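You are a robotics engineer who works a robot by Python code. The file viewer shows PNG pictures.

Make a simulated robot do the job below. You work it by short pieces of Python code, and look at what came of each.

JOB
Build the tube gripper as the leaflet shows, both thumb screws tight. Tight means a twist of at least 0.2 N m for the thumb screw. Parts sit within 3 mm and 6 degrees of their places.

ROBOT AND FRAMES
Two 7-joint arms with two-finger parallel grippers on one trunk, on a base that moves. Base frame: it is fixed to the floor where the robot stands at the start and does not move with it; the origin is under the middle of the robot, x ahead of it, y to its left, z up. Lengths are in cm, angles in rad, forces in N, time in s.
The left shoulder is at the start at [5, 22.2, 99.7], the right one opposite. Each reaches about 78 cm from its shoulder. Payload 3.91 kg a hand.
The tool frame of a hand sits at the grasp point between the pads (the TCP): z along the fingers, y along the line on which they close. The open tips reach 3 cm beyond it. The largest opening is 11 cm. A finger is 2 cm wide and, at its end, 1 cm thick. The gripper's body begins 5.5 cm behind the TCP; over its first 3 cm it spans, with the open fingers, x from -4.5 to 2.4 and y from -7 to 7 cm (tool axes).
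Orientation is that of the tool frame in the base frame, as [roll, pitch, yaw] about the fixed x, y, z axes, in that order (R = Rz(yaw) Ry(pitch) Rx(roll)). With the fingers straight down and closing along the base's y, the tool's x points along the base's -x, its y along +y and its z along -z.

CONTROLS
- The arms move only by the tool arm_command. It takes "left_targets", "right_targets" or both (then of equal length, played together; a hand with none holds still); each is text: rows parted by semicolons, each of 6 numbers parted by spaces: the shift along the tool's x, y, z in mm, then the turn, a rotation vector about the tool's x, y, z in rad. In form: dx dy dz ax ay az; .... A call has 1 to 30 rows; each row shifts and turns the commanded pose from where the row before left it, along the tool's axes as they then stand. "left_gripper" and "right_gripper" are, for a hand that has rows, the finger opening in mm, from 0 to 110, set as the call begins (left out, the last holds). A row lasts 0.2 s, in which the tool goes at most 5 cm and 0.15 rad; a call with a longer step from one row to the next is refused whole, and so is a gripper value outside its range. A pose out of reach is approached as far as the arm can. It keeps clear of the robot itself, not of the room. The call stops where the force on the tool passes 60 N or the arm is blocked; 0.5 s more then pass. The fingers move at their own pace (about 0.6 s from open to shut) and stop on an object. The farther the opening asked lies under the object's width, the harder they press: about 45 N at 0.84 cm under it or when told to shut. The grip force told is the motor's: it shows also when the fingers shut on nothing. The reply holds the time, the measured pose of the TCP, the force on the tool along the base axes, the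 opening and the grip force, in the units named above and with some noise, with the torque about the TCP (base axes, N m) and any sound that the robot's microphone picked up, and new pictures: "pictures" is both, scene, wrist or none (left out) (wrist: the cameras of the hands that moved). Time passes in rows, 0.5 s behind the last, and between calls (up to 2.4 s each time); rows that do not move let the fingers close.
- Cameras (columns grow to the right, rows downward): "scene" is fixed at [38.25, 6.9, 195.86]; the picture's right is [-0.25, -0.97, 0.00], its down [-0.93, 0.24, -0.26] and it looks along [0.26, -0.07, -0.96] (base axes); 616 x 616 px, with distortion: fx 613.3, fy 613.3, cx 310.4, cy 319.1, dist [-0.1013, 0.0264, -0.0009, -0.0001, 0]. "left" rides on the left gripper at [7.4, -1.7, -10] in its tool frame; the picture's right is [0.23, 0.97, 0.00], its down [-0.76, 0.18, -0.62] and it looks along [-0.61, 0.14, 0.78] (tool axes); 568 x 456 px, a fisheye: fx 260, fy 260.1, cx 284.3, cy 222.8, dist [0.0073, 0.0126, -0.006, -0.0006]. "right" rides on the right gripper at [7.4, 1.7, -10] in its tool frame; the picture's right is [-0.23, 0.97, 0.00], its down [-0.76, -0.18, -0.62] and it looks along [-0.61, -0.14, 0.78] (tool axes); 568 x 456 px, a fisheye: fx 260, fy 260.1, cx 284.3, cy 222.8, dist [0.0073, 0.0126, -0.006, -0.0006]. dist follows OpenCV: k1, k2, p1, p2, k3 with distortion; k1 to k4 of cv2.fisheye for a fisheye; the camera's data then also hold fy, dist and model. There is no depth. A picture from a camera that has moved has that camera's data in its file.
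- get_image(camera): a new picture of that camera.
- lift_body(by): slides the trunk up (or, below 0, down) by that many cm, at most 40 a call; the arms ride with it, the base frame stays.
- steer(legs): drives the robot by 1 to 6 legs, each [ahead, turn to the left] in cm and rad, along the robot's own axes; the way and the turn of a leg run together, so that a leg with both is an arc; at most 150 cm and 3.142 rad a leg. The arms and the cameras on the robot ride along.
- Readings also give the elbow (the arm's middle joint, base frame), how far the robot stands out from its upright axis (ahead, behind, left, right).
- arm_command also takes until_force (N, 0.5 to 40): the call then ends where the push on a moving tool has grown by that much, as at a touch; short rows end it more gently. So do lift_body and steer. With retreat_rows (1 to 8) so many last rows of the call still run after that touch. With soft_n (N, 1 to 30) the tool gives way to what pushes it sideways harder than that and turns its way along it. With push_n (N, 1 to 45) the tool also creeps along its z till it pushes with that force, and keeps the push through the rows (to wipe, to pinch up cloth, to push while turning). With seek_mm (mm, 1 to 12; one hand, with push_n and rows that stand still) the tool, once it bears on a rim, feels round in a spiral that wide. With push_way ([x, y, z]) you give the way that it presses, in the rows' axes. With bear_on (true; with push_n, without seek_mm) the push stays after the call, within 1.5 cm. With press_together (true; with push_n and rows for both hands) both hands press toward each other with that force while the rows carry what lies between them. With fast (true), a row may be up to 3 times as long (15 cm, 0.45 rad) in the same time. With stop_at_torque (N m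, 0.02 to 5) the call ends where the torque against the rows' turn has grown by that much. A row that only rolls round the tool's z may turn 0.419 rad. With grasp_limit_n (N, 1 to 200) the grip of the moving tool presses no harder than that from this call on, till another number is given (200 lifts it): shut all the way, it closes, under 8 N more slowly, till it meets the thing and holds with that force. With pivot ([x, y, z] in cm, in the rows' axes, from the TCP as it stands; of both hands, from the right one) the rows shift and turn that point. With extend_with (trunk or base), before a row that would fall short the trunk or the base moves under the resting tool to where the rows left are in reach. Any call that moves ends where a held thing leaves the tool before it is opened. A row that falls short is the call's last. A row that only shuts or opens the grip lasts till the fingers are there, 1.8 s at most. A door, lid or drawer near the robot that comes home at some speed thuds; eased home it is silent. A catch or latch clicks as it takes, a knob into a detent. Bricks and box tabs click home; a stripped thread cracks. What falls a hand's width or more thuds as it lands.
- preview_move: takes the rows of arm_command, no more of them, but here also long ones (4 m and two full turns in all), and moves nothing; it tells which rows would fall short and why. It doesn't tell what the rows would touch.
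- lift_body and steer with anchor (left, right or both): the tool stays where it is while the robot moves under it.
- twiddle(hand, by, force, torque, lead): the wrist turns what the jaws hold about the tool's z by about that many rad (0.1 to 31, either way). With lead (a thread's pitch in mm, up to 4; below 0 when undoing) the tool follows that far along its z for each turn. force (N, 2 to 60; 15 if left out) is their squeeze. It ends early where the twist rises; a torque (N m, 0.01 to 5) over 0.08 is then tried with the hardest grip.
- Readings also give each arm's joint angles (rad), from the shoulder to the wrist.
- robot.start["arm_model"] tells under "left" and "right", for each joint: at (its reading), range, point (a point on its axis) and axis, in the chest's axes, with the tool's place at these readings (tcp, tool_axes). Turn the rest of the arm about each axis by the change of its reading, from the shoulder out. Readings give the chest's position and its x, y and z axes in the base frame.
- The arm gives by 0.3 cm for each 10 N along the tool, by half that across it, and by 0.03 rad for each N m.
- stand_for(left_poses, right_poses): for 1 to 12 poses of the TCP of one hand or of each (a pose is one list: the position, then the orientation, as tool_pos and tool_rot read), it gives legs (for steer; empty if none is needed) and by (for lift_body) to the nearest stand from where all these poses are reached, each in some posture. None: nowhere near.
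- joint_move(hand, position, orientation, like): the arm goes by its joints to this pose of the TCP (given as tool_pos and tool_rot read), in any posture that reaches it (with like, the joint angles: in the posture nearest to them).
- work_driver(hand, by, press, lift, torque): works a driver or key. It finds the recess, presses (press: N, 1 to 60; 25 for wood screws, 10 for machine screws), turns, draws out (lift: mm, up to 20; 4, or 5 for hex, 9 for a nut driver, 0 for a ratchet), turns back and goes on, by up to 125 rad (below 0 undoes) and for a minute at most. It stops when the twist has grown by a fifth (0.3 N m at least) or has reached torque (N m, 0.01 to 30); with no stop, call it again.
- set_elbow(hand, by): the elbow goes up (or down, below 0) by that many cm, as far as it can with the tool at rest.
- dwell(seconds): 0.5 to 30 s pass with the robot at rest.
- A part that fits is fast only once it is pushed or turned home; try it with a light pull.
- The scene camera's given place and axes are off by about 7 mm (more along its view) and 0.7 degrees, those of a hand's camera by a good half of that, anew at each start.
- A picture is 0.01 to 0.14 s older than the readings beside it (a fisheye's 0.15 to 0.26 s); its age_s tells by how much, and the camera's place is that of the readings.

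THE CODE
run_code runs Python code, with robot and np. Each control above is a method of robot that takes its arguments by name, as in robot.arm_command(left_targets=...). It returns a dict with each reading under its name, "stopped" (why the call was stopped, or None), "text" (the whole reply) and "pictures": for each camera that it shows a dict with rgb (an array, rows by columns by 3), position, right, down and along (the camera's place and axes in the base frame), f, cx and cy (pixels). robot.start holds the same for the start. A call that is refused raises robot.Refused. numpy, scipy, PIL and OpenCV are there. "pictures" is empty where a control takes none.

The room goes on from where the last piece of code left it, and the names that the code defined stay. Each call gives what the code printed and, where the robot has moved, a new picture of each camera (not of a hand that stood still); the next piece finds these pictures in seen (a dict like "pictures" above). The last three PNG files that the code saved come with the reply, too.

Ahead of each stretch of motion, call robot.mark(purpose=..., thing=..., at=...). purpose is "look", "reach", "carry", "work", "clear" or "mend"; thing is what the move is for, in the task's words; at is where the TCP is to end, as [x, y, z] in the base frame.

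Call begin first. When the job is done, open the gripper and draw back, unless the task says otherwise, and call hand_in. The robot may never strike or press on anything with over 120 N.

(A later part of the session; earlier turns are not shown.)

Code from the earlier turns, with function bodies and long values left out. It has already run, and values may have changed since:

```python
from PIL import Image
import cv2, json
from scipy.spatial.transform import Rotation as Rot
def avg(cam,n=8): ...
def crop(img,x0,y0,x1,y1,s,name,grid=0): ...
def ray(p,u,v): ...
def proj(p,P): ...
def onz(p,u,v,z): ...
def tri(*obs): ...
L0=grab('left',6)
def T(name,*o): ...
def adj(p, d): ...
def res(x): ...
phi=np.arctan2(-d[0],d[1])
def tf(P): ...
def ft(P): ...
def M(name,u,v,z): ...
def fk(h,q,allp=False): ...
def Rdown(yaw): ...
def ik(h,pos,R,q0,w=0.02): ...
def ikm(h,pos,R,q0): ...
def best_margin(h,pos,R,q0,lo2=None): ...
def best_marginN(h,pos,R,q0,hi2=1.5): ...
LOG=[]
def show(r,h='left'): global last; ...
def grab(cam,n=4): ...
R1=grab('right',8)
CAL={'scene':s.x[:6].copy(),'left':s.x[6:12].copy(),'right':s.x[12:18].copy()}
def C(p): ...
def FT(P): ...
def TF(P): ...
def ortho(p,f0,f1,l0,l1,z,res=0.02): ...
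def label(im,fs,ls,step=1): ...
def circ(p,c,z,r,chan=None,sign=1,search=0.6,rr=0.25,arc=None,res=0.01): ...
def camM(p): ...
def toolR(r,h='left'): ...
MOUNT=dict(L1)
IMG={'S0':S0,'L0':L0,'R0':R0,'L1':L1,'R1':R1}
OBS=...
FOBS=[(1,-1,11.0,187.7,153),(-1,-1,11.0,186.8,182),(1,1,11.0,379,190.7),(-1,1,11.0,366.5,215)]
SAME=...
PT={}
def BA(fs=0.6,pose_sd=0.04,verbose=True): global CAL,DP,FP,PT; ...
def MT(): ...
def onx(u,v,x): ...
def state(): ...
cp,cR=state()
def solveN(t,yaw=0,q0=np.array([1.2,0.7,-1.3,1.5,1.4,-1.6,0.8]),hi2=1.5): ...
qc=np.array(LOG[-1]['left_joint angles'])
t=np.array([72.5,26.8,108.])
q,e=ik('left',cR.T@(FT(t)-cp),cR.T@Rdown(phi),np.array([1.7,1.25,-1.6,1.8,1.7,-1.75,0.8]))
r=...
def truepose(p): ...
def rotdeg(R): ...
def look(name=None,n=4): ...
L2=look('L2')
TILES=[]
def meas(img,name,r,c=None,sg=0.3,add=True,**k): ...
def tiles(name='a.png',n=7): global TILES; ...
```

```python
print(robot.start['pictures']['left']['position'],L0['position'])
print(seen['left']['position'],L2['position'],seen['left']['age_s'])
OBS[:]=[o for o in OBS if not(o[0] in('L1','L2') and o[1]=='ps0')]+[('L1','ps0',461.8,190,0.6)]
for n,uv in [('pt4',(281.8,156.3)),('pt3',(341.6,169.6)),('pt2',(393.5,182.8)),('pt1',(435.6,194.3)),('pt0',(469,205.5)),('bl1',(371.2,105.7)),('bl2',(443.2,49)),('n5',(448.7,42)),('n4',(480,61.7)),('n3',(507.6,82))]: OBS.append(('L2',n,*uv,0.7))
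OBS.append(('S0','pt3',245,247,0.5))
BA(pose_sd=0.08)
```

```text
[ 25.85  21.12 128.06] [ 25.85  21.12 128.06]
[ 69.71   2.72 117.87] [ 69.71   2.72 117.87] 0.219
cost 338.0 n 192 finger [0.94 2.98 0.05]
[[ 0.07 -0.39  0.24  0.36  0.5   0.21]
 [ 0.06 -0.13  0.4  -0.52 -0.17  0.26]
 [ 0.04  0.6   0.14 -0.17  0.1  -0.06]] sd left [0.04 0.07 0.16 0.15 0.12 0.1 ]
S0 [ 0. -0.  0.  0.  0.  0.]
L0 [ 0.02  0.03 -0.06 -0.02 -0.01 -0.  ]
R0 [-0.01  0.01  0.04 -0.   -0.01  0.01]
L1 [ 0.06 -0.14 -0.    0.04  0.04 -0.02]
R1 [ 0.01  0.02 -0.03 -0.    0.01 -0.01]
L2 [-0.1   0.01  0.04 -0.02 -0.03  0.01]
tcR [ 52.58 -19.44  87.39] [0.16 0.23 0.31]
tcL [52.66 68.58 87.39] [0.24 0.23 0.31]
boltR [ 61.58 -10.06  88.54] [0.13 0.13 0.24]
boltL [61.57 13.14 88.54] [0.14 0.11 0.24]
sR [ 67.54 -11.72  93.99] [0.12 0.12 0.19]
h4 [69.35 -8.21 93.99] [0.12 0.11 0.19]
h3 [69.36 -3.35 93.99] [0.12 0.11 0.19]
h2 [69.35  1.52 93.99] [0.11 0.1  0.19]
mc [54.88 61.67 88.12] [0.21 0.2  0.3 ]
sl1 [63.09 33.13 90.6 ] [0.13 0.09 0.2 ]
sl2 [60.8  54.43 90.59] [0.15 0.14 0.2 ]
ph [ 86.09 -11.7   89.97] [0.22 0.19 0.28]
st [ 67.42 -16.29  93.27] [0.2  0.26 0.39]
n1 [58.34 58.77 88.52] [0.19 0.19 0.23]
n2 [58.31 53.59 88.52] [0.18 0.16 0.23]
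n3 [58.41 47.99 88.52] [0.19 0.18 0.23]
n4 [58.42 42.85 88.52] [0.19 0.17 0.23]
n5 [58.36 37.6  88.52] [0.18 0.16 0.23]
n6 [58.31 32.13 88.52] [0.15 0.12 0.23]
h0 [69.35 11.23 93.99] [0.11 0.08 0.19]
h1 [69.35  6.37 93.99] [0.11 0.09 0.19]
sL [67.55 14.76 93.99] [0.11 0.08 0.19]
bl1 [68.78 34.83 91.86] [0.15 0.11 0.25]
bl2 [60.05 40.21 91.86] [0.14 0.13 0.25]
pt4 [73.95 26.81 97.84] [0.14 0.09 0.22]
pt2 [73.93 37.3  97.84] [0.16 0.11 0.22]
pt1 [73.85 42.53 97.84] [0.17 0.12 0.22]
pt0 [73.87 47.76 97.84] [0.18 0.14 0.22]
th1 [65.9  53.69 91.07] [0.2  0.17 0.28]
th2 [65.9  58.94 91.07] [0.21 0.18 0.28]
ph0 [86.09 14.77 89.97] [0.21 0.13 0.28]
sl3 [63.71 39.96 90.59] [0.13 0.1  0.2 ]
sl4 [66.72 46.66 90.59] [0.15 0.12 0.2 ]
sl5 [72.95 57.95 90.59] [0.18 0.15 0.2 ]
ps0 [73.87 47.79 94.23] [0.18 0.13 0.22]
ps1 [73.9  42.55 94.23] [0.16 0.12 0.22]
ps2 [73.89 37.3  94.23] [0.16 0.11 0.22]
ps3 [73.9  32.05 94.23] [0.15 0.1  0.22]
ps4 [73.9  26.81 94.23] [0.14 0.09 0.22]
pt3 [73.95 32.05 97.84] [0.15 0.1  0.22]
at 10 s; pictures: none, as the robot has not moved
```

```python
OBS[:]=[o for o in OBS if not(o[0]=='L2' and o[1][0]=='n')]+[('L2','n4',448.7,42,0.7),('L2','n3',480,61.7,0.7),('L2','n2',507.6,82,0.7)]
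BA(pose_sd=0.08,verbose=False)
for n in PT:
    if n[:2] in('ps','pt','h0','h4','sL','sR'): print(n,PT[n])
print({k:v[:3] for k,v in DP.items()})
from scipy.spatial.transform import Slerp
CMD={'left':[FT([72.5,26.8,108.]),Rdown(phi)],'right':[np.array(LOG[-1]['right_tool_pos']),toolR(LOG[-1],'right')]}
def rows_from(h,poses):
    p,R=CMD[h]; out=[]
    for p2,R2 in poses:
        d=R.T@(p2-p)*10; a=Rot.from_matrix(R.T@R2).as_rotvec(); out.append(' '.join('%.3f'%v for v in d)+' '+' '.join('%.5f'%v for v in a)); p,R=p2,R2
    return '; '.join(out)
def path(h,wps,n=None,R1=None,vmax=3.5,blend=2.0,rspan=(0,1),ease=True):
    """smooth path through table-frame waypoints with rounded corners; returns base-frame poses"""
    p0,R0=CMD[h]; W=[p0]+[FT(w) for w in wps]; R1=R0 if R1 is None else R1
    P=[W[0]]
    for i in range(1,len(W)-1):
        a,b,c=W[i-1],W[i],W[i+1]; la,lc=np.linalg.norm(b-a),np.linalg.norm(c-b)
        bl=blend[i-1] if np.ndim(blend) else blend; bi,bo=(bl if np.ndim(bl) else (bl,bl))
        A=b+(a-b)/la*min(bi,la*(1 if i==1 else .5)); B=b+(c-b)/lc*min(bo,lc*(1 if i==len(W)-2 else .5))
        P+=[(1-t)**2*A+2*t*(1-t)*b+t*t*B for t in np.linspace(0,1,12)]
    P.append(W[-1]); P=np.array(P); S=np.r_[0,np.cumsum(np.linalg.norm(np.diff(P,axis=0),axis=1)+1e-9)]
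    ang=Rot.from_matrix(R0.T@R1).magnitude()
    if n is None: n=int(max(2,np.ceil(S[-1]/vmax*1.3+1),np.ceil(ang/0.105/(rspan[1]-rspan[0]))))
    v=np.minimum(1,np.minimum(np.arange(n)+0.7,n-np.arange(n)-0.3)/min(3,n/2)) if ease else np.ones(n)
    u=np.cumsum(v)/v.sum(); sl=Slerp([0,1],Rot.from_matrix([R0,R1]))
    return [(np.array([np.interp(x*S[-1],S,P[:,k]) for k in range(3)]),sl(np.clip((x-rspan[0])/(rspan[1]-rspan[0]),0,1)).as_matrix()) for x in u]
def go(poses,grip=None,rposes=None,**k):
    a={}
    if poses: a['left_targets']=rows_from('left',poses)
    if rposes: a['right_targets']=rows_from('right',rposes)
    if grip is not None: a['left_gripper']=grip
    r=robot.arm_command(**a,**k)
    if poses: CMD['left']=list(poses[-1])
    if rposes: CMD['right']=list(rposes[-1])
    show(r); print('  cmd',TF(CMD['left'][0]),'actual-cmd',TF(np.array(r['left_tool_pos'])-CMD['left'][0])); return r
Rr=Rot.from_euler('z',phi+np.radians(75)).as_matrix()@Rot.from_euler('y',-np.radians(40)).as_matrix()@np.diag([-1.,1,-1]); print('right z',TF(Rr[:,2]))
rp=path('right',[(58,-35,112)],n=14,R1=Rr)
lp=path('left',[(73.9,26.8,104),(73.9,26.8,101)],n=14)
print(robot.preview_move(left_targets=rows_from('left',lp),right_targets=rows_from('right',rp))['text'])
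for uv in [(107,46),(48,195),(25,168)]: print([TF(onz(C(R1),*uv,z)) for z in (0,50,100)])
```

```text
cost 24.1 n 192 finger [0.94 2.98 0.05]
[[-0.   -0.31  0.17  0.39  0.53  0.23]
 [ 0.06 -0.12  0.4  -0.48 -0.18  0.29]
 [-0.    0.56  0.14 -0.17  0.12 -0.04]] sd left [0.04 0.07 0.16 0.15 0.11 0.1 ]
sR [ 67.52 -11.75  93.94]
h4 [69.34 -8.23 93.94]
h0 [69.34 11.24 93.94]
sL [67.54 14.78 93.94]
pt4 [73.95 26.83 97.82]
pt2 [73.93 37.33 97.82]
pt1 [73.85 42.56 97.82]
pt0 [73.88 47.8  97.82]
ps4 [73.9  26.84 94.19]
ps2 [73.89 37.34 94.19]
ps1 [73.9  42.59 94.19]
ps0 [73.87 47.83 94.19]
ps3 [73.9  32.09 94.19]
pt3 [73.95 32.08 97.82]
{'S0': array([-0., -0.,  0.]), 'L0': array([ 0.  ,  0.03, -0.05]), 'R0': array([-0.  ,  0.01,  0.03]), 'L1': array([ 0.06, -0.15, -0.01]), 'R1': array([ 0.  ,  0.02, -0.02]), 'L2': array([-0.07,  0.02,  0.04])}
right z [ 0.17  0.62 -0.77]
right hand would fall short: row 8, 9, 10, 11, 12, 13, 14 (row 8: joint 7 at its end (1 is at the shoulder); short by 0.8 cm and 0.07 rad; another posture of the arm reaches the last pose; with extend_with the robot looks for a place from which the rows are in reach)
[array([  3.18, -89.19,   0.  ]), array([ 23.16, -59.53,  50.  ]), array([ 43.14, -29.87, 100.  ])]
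[array([  41.29, -211.41,   -0.  ]), array([  46.25, -133.59,   50.  ]), array([ 51.22, -55.77, 100.  ])]
[array([  11.18, -213.66,    0.  ]), array([  28.01, -134.95,   50.  ]), array([ 44.84, -56.25, 100.  ])]
at 10 s; pictures: scene
```

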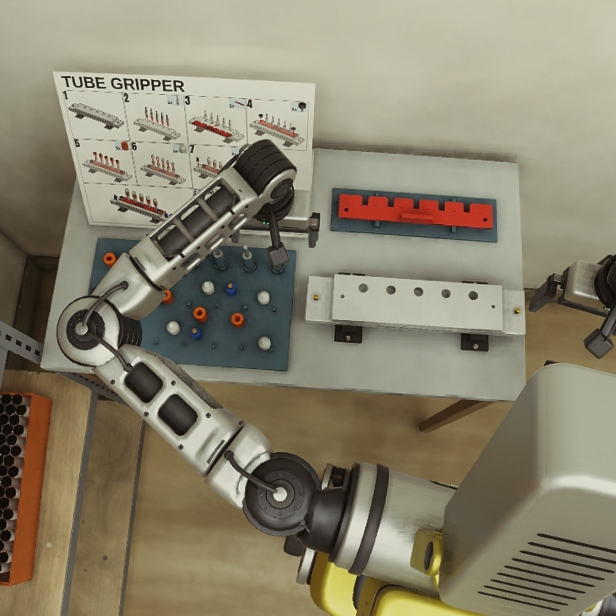

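```python
Rr=Rot.from_euler('z',phi).as_matrix()@Rot.from_euler('x',np.radians(40)).as_matrix()@np.diag([-1.,1,-1]); print('right z',TF(Rr[:,2]))
rp=path('right',[(60,-36,112)],n=10,R1=Rr)
lp=path('left',[(73.9,26.84,104.5),(73.9,26.84,101.5)],n=10)
pv=robot.preview_move(left_targets=rows_from('left',lp),right_targets=rows_from('right',rp))['text']; print(pv)
if 'short' not in pv:
    r=go(lp,grip=28,rposes=rp); show(r,'right')
    L3=look('L3'); crop(L3,200,80,400,260,6,'a.png',10)
```

```text
right z [-0.    0.64 -0.77]
every row is in reach
t 13.0 stopped: None
left tf [ 73.91  26.84 101.45] rot(deg) [0.15 0.11 0.15] F(tf) [-0.5  -0.38  0.3 ] T [0.03 0.02 0.02] w 2.81 gf 0.0 q [1.499, 1.204, -1.506, 1.768, 1.545, -1.576, 0.784]
  > left joints allow a turn about the tool's z of: [3.665, -2.094]
  > right joints allow a turn about the tool's z of: [6.109, 0.0]
  cmd [ 73.9   26.84 101.5 ] actual-cmd [ 0.01 -0.   -0.05]
t 13.0 stopped: None
right tf [ 60.06 -36.06 112.07] rot(deg) [40.31 -0.1   0.07] F(tf) [ 0.06  0.44 -0.5 ] T [ 0.01 -0.02  0.01] w 11.0 gf 0.0 q [1.878, 1.168, -1.81, 1.534, -0.756, 1.52, -3.009]
  > left joints allow a turn about the tool's z of: [3.665, -2.094]
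  > right joints allow a turn about the tool's z of: [6.109, 0.0]
cam-derived TCP [ 73.92  26.86 101.52] [0.14 0.02 0.03]
at 13 s; pictures: scene, right, left, a.png
```

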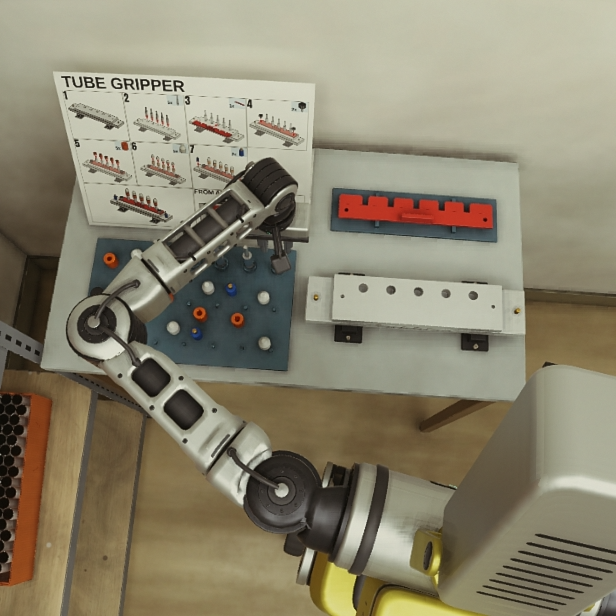

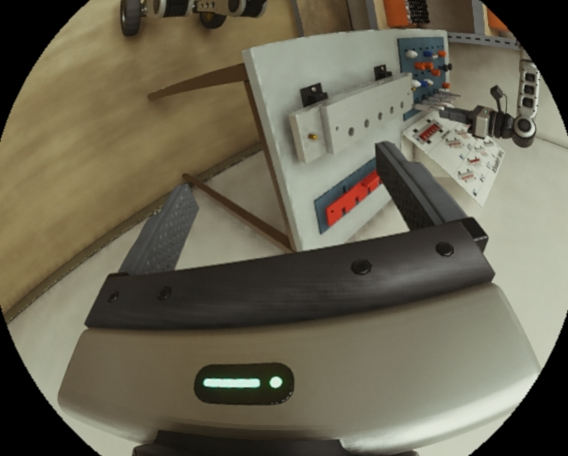

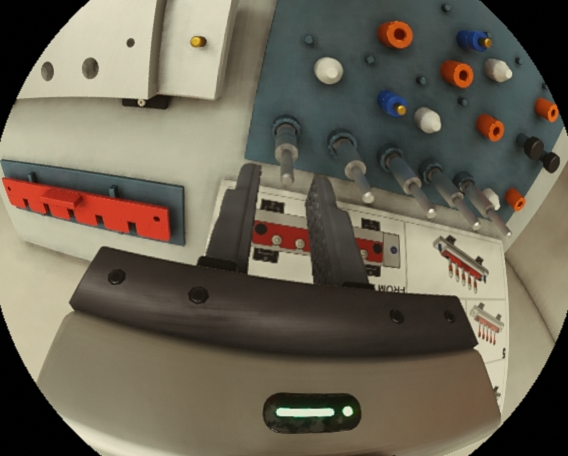

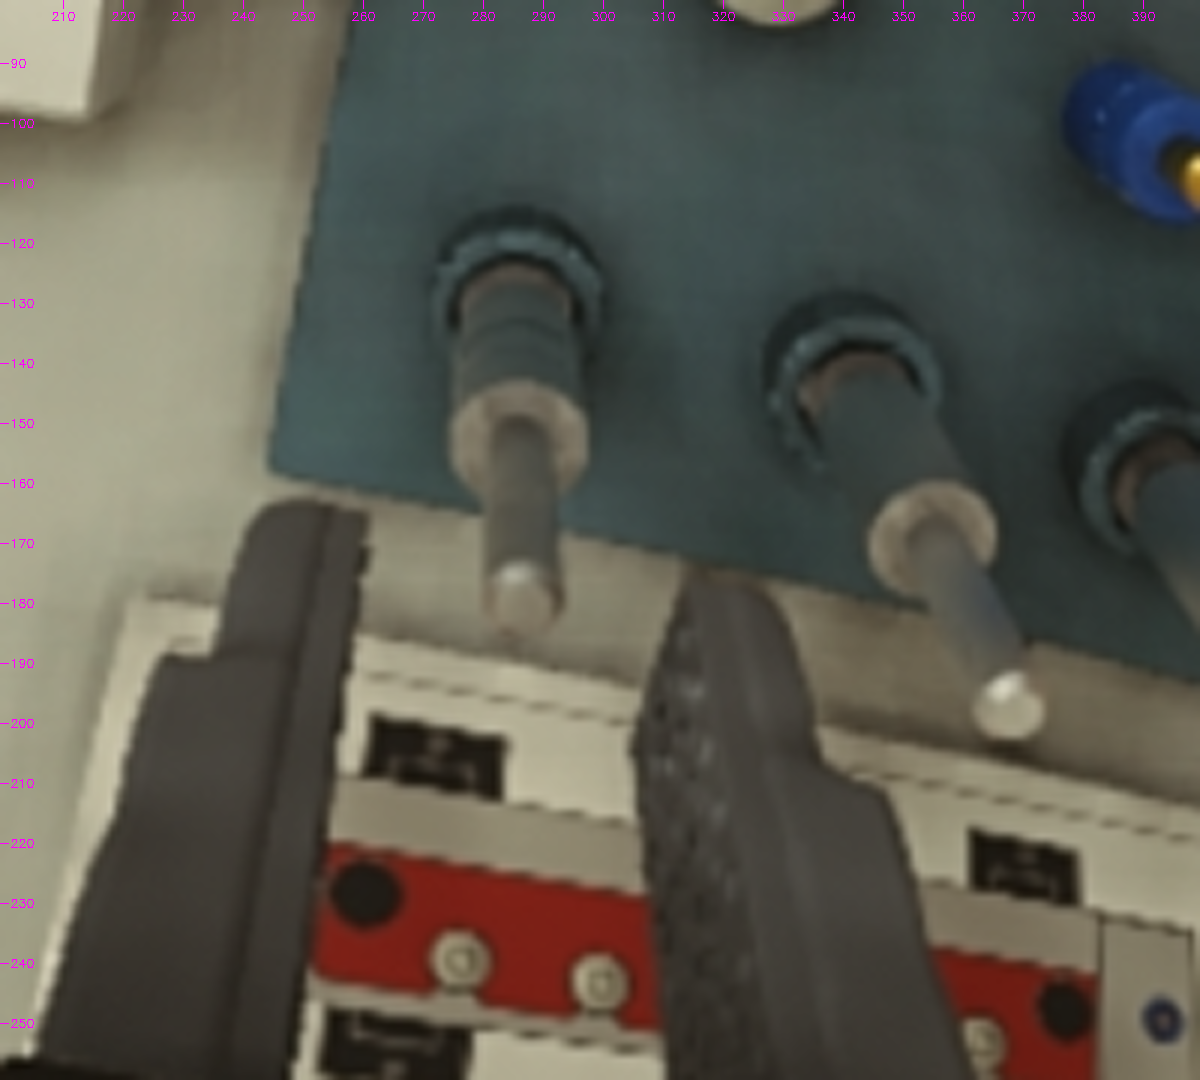

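```python
for n in ('h0','h1'): meas('L3',n,0.8,sg=0.25)
meas('L3','sL',0.3,sg=0.25)
for n in ('sl1','sl2','sl3','sl4','sl5'): meas('L3',n,0.45,chan=[1,0.5,0],search=0.3)
for i in (4,3,2): meas('L3','ps%d'%i,0.79,sign=-1,search=0.3,rr=0.08,sg=0.4,chan=[1,0,0])
R2=grab('right',6); IMG['R2']=R2
for i in range(5): meas('R2','h%d'%i,0.8,sg=0.3)
for n in ('sL','sR'): meas('R2',n,0.3,sg=0.35)
for im_ in ('S0','L1','L2','L3'):
    meas(im_,'ph0',0.33,chan=[1,0,0],sg=0.35,search=0.4)
for im_ in ('S0','R1','L3'):
    meas(im_,'ph',0.33,chan=[1,0,0],sg=0.35,search=0.4)
tiles()
FOBS+=[(1,-1,2.8,261,165),(1,1,2.8,313.8,174.3),(-1,1,2.8,304.8,203)]
OBS+=[('L3','pt4',286.3,179.7,0.7),('L3','pt3',367.8,197.8,0.7)]
BA(pose_sd=0.07,verbose=False)
for n in PT:
    if n[:2] in('ps','pt','h0','h4','sL','sR','ph'): print(n,PT[n])
print({k:v[:3] for k,v in DP.items()})
def CC(name): return adj(IMG[name],CAL[IMG[name]['cam']]+DP.get(name,0))
def onf(q,u,v,f):
    o,d=ray(q,u,v); o=TF(o);d=TF(d); return o+d*(f-o[0])/d[0]
for v in (114,119,123.5,127,133,143): print(v,onf(CC('L3'),285.6,v,PT['ps4'][0]-0.8))
crop(R2,280,30,550,240,5,'b.png',20)
```

```text
L3 h0 [69.27 11.39  0.84] d [-0.07  0.16] sc 0.74
L3 h1 [69.27  6.51  0.83] d [-0.07  0.15] sc 0.67
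L3 sL [67.47 14.95  0.32] d [-0.07  0.17] sc 0.86
L3 sl1 [63.02 33.33  0.48] d [-0.05  0.16] sc 0.72
L3 sl2 [60.76 54.73  0.44] d [-0.05  0.25] sc 0.59
L3 sl3 [63.67 40.22  0.46] d [-0.03  0.21] sc 0.72
L3 sl4 [66.7  46.92  0.45] d [-0.02  0.22] sc 0.61
L3 sl5 [72.97 58.24  0.43] d [0.01 0.25] sc 0.47
L3 ps4 [73.89 27.02  0.82] d [-0.01  0.18] sc 0.38
L3 ps3 [73.9  32.3   0.82] d [-0.    0.21] sc 0.44
L3 ps2 [73.91 37.58  0.83] d [0.02 0.24] sc 0.35
R2 h0 [69.11 11.28  0.78] d [-0.23  0.04] sc 0.14
R2 h1 [69.08  6.47  0.77] d [-0.26  0.1 ] sc 0.16
R2 h2 [69.05  1.64  0.72] d [-0.29  0.12] sc 0.19
R2 h3 [69.09 -3.2   0.76] d [-0.26  0.16] sc 0.21
R2 h4 [69.07 -8.01  0.78] d [-0.27  0.21] sc 0.26
R2 sL [67.28 14.75  0.35] d [-0.26 -0.02] sc 0.09
R2 sR [ 67.27 -11.48   0.32] d [-0.25  0.27] sc 0.27
S0 ph0 [86.09 14.79  0.34] d [-0.01  0.02] sc 0.48
L1 ph0 [86.22 14.6   0.29] d [ 0.12 -0.17] sc 0.3
L2 ph0 [85.6  15.24  0.33] d [-0.5   0.46] sc 0.17
L3 ph0 [85.94 14.93  0.37] d [-0.16  0.15] sc 0.5
S0 ph [ 86.05 -11.71   0.34] d [-0.04  0.02] sc 0.45
R1 ph [ 85.98 -11.82   0.34] d [-0.11 -0.1 ] sc 0.29
L3 ph [ 85.9  -11.49   0.35] d [-0.19  0.24] sc 0.32
cost 49.3 n 244 finger [0.96 2.94 0.09]
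[[ 0.07 -0.46  0.16  0.3   0.45  0.26]
 [ 0.05 -0.09  0.26 -0.54 -0.13  0.3 ]
 [ 0.03  0.66  0.09 -0.14  0.22 -0.01]] sd left [0.03 0.07 0.1  0.13 0.09 0.09]
sR [ 67.43 -11.61  94.13]
h4 [69.25 -8.1  94.13]
ph [ 85.94 -11.63  90.03]
h0 [69.26 11.31 94.13]
sL [67.46 14.85 94.13]
pt4 [73.85 26.87 98.09]
pt2 [73.82 37.33 98.09]
pt1 [73.74 42.54 98.09]
pt0 [73.78 47.77 98.09]
ps4 [73.81 26.88 94.46]
ps2 [73.81 37.36 94.46]
ps1 [73.8  42.58 94.46]
ps0 [73.77 47.81 94.46]
ph0 [85.94 14.84 90.03]
ps3 [73.81 32.12 94.46]
pt3 [73.87 32.11 98.09]
{'S0': array([ 0., -0.,  0.]), 'L0': array([ 0.01,  0.04, -0.03]), 'R0': array([-0.01,  0.01,  0.02]), 'L1': array([ 0.1 , -0.17, -0.01]), 'R1': array([ 0.02, -0.07, -0.03]), 'L2': array([-0.01,  0.01, -0.  ]), 'L3': array([-0.11,  0.  ,  0.  ]), 'R2': array([-0.01,  0.11,  0.02])}
114 [73.01 26.73 86.82]
119 [73.01 26.72 88.57]
123.5 [73.01 26.71 89.96]
127 [73.01 26.7  90.93]
133 [73.01 26.69 92.43]
143 [73.01 26.67 94.53]
at 13 s; pictures: a.png, b.png
```

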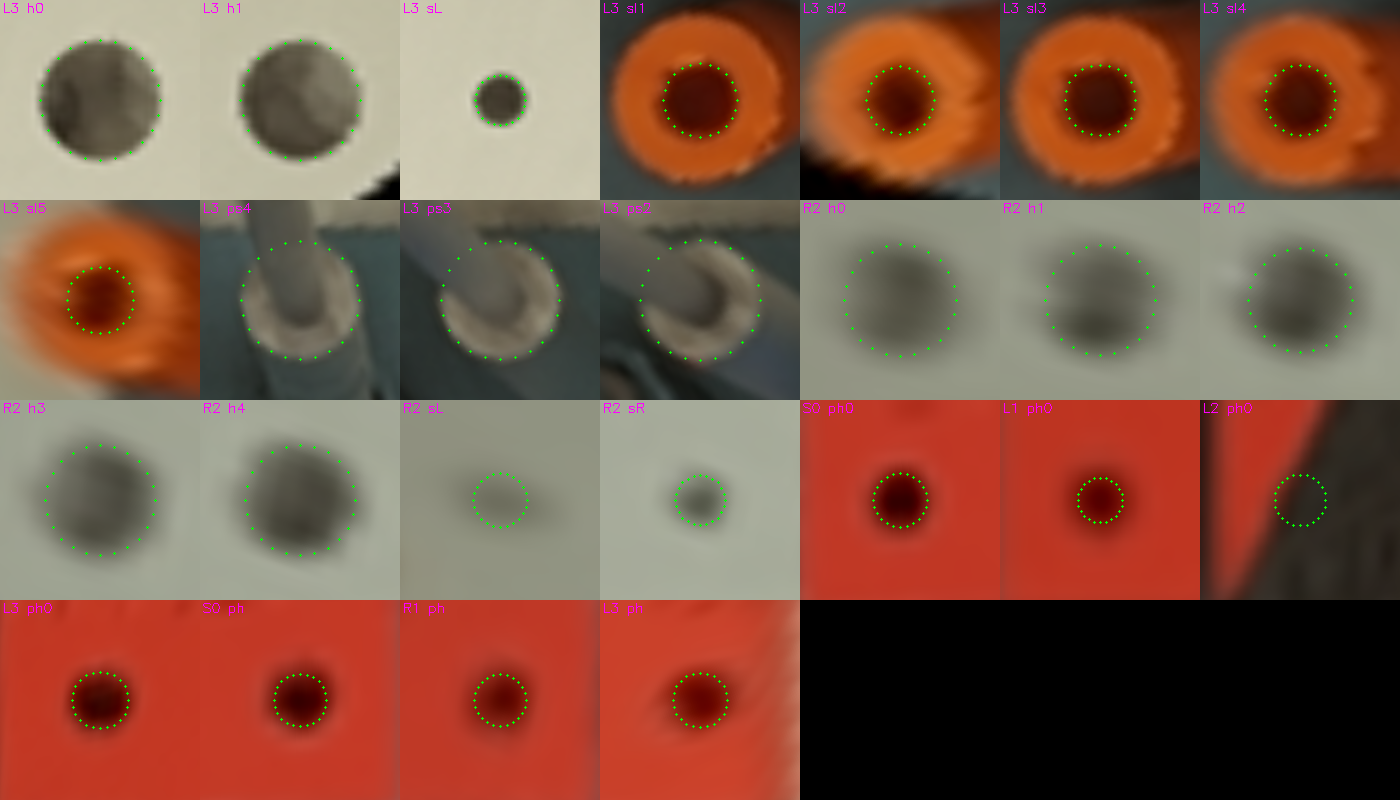

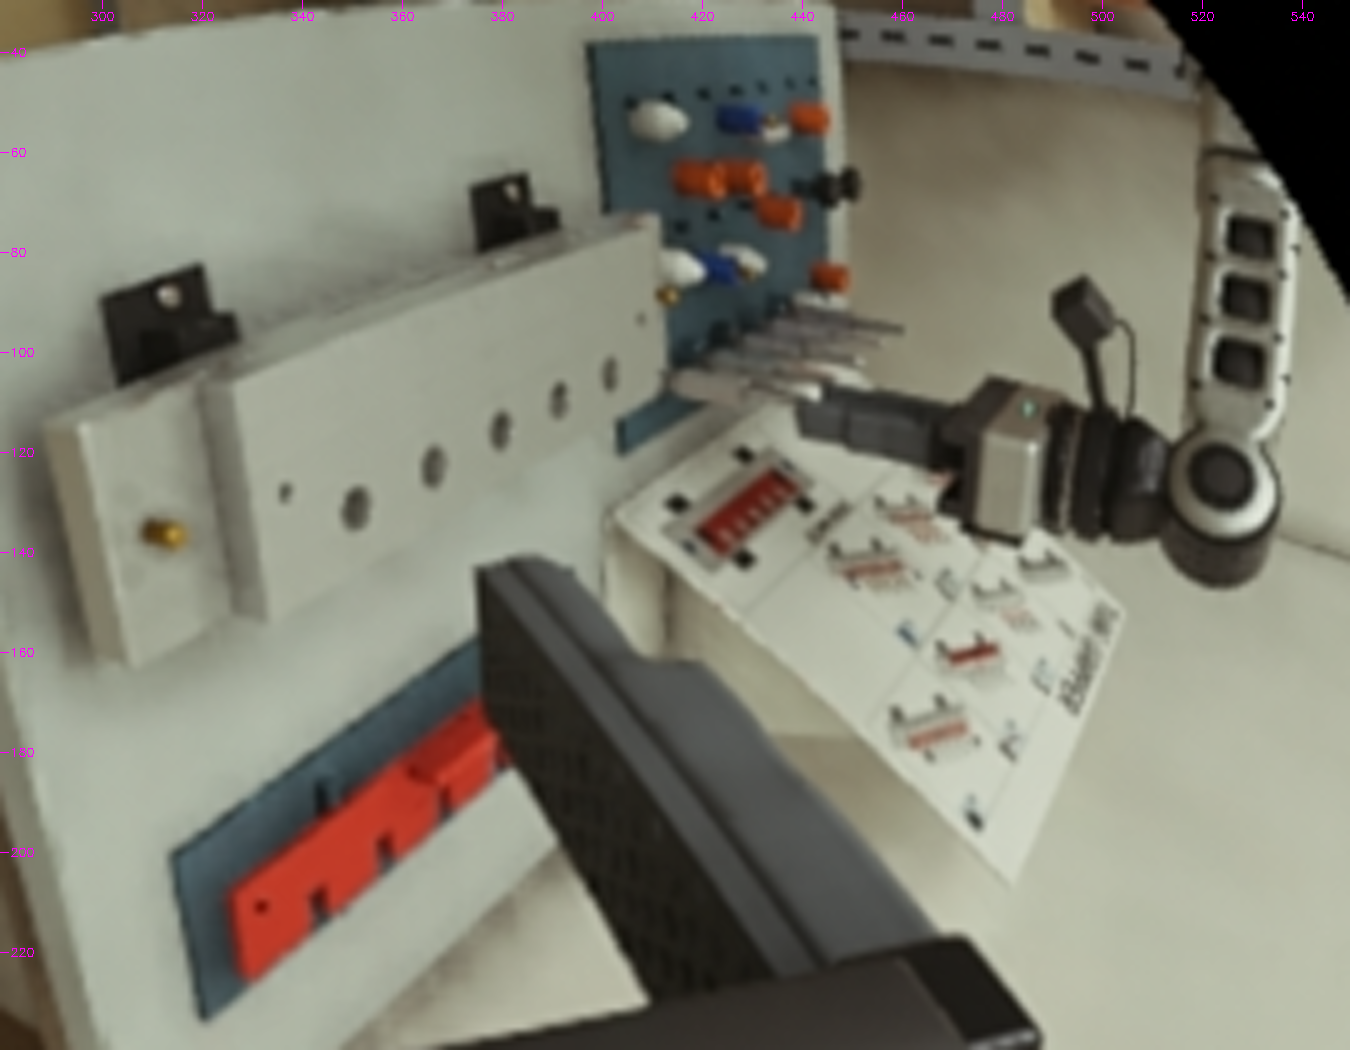

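```python
OBS[:]=[o for o in OBS if not(o[0]=='L2' and o[1]=='ph0')]
BA(pose_sd=0.07,verbose=False)
def tcp_of(name):
    P,R=truepose(adj(IMG[name],DP.get(name,np.zeros(6)))); return TF(P),R
P,R=tcp_of('L3'); err=P-TF(CMD['left'][0]); print(P,rotdeg(R),'err',err,'pin',PT['ps4'],PT['h4'])
tgt=np.array([*PT['ps4'][:2],95.3])-err*[1,1,0]*0.8; print(tgt)
r=go(path('left',[tgt],n=5))
def still(n=1): return [list(CMD['left'])]*n
r=go(still(),grip=0)
L4=look('L4'); crop(L4,220,110,370,280,6,'a.png',10)
```

```text
cost 36.0 n 242 finger [0.95 2.94 0.09]
[[ 0.01 -0.39  0.17  0.34  0.48  0.26]
 [ 0.05 -0.09  0.26 -0.53 -0.13  0.3 ]
 [ 0.02  0.65  0.08 -0.16  0.22 -0.01]] sd left [0.03 0.07 0.1  0.13 0.09 0.09]
[ 73.94  26.75 101.52] [0.11 0.03 0.07] err [ 0.04 -0.09  0.02] pin [73.8  26.88 94.47] [69.25 -8.1  94.13]
[73.77 26.96 95.3 ]
t 14.4 stopped: None
left tf [73.92 26.86 95.3 ] rot(deg) [0.15 0.11 0.04] F(tf) [ 0.5   0.38 -0.2 ] T [-0.03 -0.01 -0.01] w 2.81 gf 0.1 q [1.372, 1.19, -1.548, 1.744, 1.47, -1.426, 0.78]
  > left joints allow a turn about the tool's z of: [3.665, -2.094]
  cmd [73.77 26.96 95.3 ] actual-cmd [ 0.15 -0.09  0.  ]
t 15.0 stopped: None
left tf [73.91 26.87 95.29] rot(deg) [0.15 0.11 0.15] F(tf) [0.19 0.06 0.  ] T [0.01 0.03 0.02] w 1.48 gf 44.9 q [1.372, 1.19, -1.548, 1.744, 1.47, -1.426, 0.78]
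  > left joints allow a turn about the tool's z of: [3.665, -2.094]
  cmd [73.77 26.96 95.3 ] actual-cmd [ 0.15 -0.08 -0.01]
cam-derived TCP [73.84 27.01 95.4 ] [ 0.1  -0.01  0.17]
at 15 s; pictures: scene, left, a.png
```

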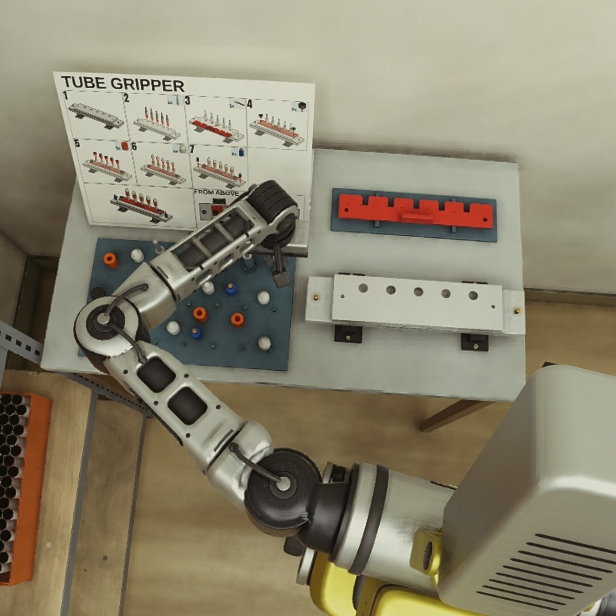

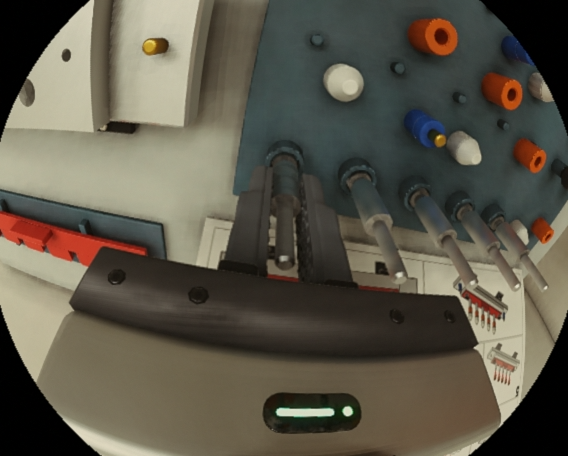

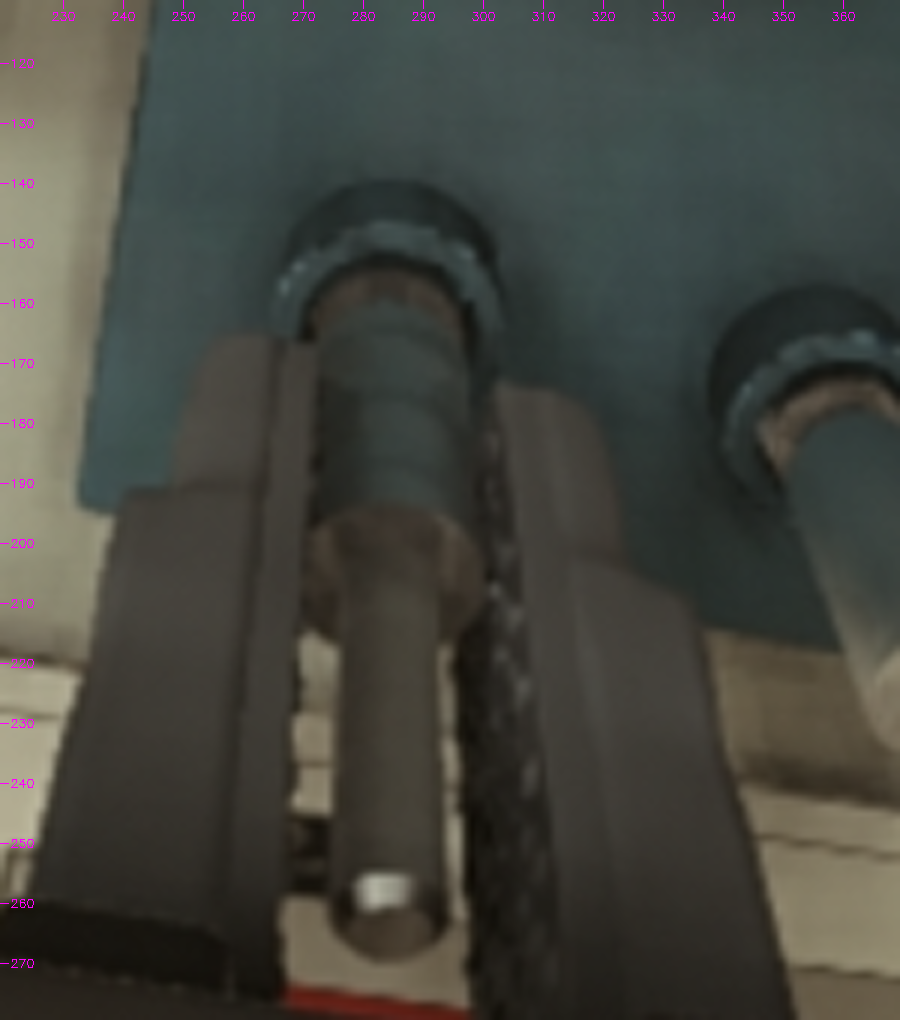

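```python
meas('L4','sL',0.3,sg=0.25)
for n in ('sl1','sl3','sl4'): meas('L4',n,0.45,chan=[1,0.5,0],search=0.3)
for i in (3,2): meas('L4','ps%d'%i,0.79,sign=-1,search=0.3,rr=0.08,sg=0.5,chan=[1,0,0])
meas('L4','ph0',0.33,chan=[1,0,0],sg=0.35,search=0.3)
TILES=[]
FOBS+=[(1,1,1.48,302.2,173)]
BA(pose_sd=0.07,verbose=False)
P,R=tcp_of('L4'); print('tcp',P,rotdeg(R),'err',P-TF(CMD['left'][0]),'pin',PT['ps4'],'h4',PT['h4'])
c=TF(CMD['left'][0]); h=PT['h4']
off=c[:2]-PT['ps4'][:2]
robot.mark(purpose='carry',thing='pin',at=FT([*h[:2],99.3]).round(1).tolist())
ps=path('left',[(c[0],c[1],104.0),(h[0]+off[0],h[1]+off[1],104.0),(h[0]+off[0],h[1]+off[1],102.3)],blend=[(4,4),(4,1.7)])
print(len(ps),robot.preview_move(left_targets=rows_from('left',ps))['text'])
r=go(ps)
L5=look('L5'); crop(L5,220,110,370,280,6,'a.png',10)
R3=grab('right',4); crop(R3,320,70,480,180,8,'b.png',10)
```

```text
L4 sL [67.5  14.85  0.33] d [0.04 0.  ] sc 0.9
L4 sl1 [62.98 33.41  0.47] d [-0.03  0.23] sc 0.79
L4 sl3 [63.6  40.35  0.45] d [-0.04  0.32] sc 0.77
L4 sl4 [66.62 47.11  0.44] d [-0.03  0.4 ] sc 0.59
L4 ps3 [73.94 32.44  0.83] d [0.14 0.32] sc 0.33
L4 ps2 [73.95 37.76  0.85] d [0.16 0.41] sc 0.18
L4 ph0 [85.33 15.42  0.25] d [-0.64  0.61] sc 0.17
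cost 67.2 n 258 finger [0.96 2.94 0.08]
[[ 0.05 -0.33  0.22  0.39  0.44  0.23]
 [ 0.03 -0.11  0.26 -0.61 -0.08  0.29]
 [ 0.11  0.68  0.06 -0.15  0.19 -0.02]] sd left [0.03 0.06 0.1  0.12 0.09 0.09]
tcp [73.84 26.92 95.32] [ 0.06 -0.06  0.13] err [ 0.07 -0.04  0.02] pin [73.75 26.92 94.65] h4 [69.27 -8.04 94.15]
18 every row is in reach
t 19.1 stopped: None
left tf [ 69.29  -7.91 102.29] rot(deg) [0.15 0.   0.04] F(tf) [-0.25  0.13 -1.5 ] T [-0.01  0.03  0.02] w 1.48 gf 45.3 q [1.55, 0.232, -1.552, 1.461, 1.55, -1.585, 1.45]
  > left joints allow a turn about the tool's z of: [4.363, -1.571]
  cmd [ 69.29  -8.   102.3 ] actual-cmd [-0.01  0.09 -0.01]
cam-derived TCP [ 69.32  -7.92 102.31] [ 0.07  0.05 -0.  ]
at 19 s; pictures: scene, left, a.png, b.png
```

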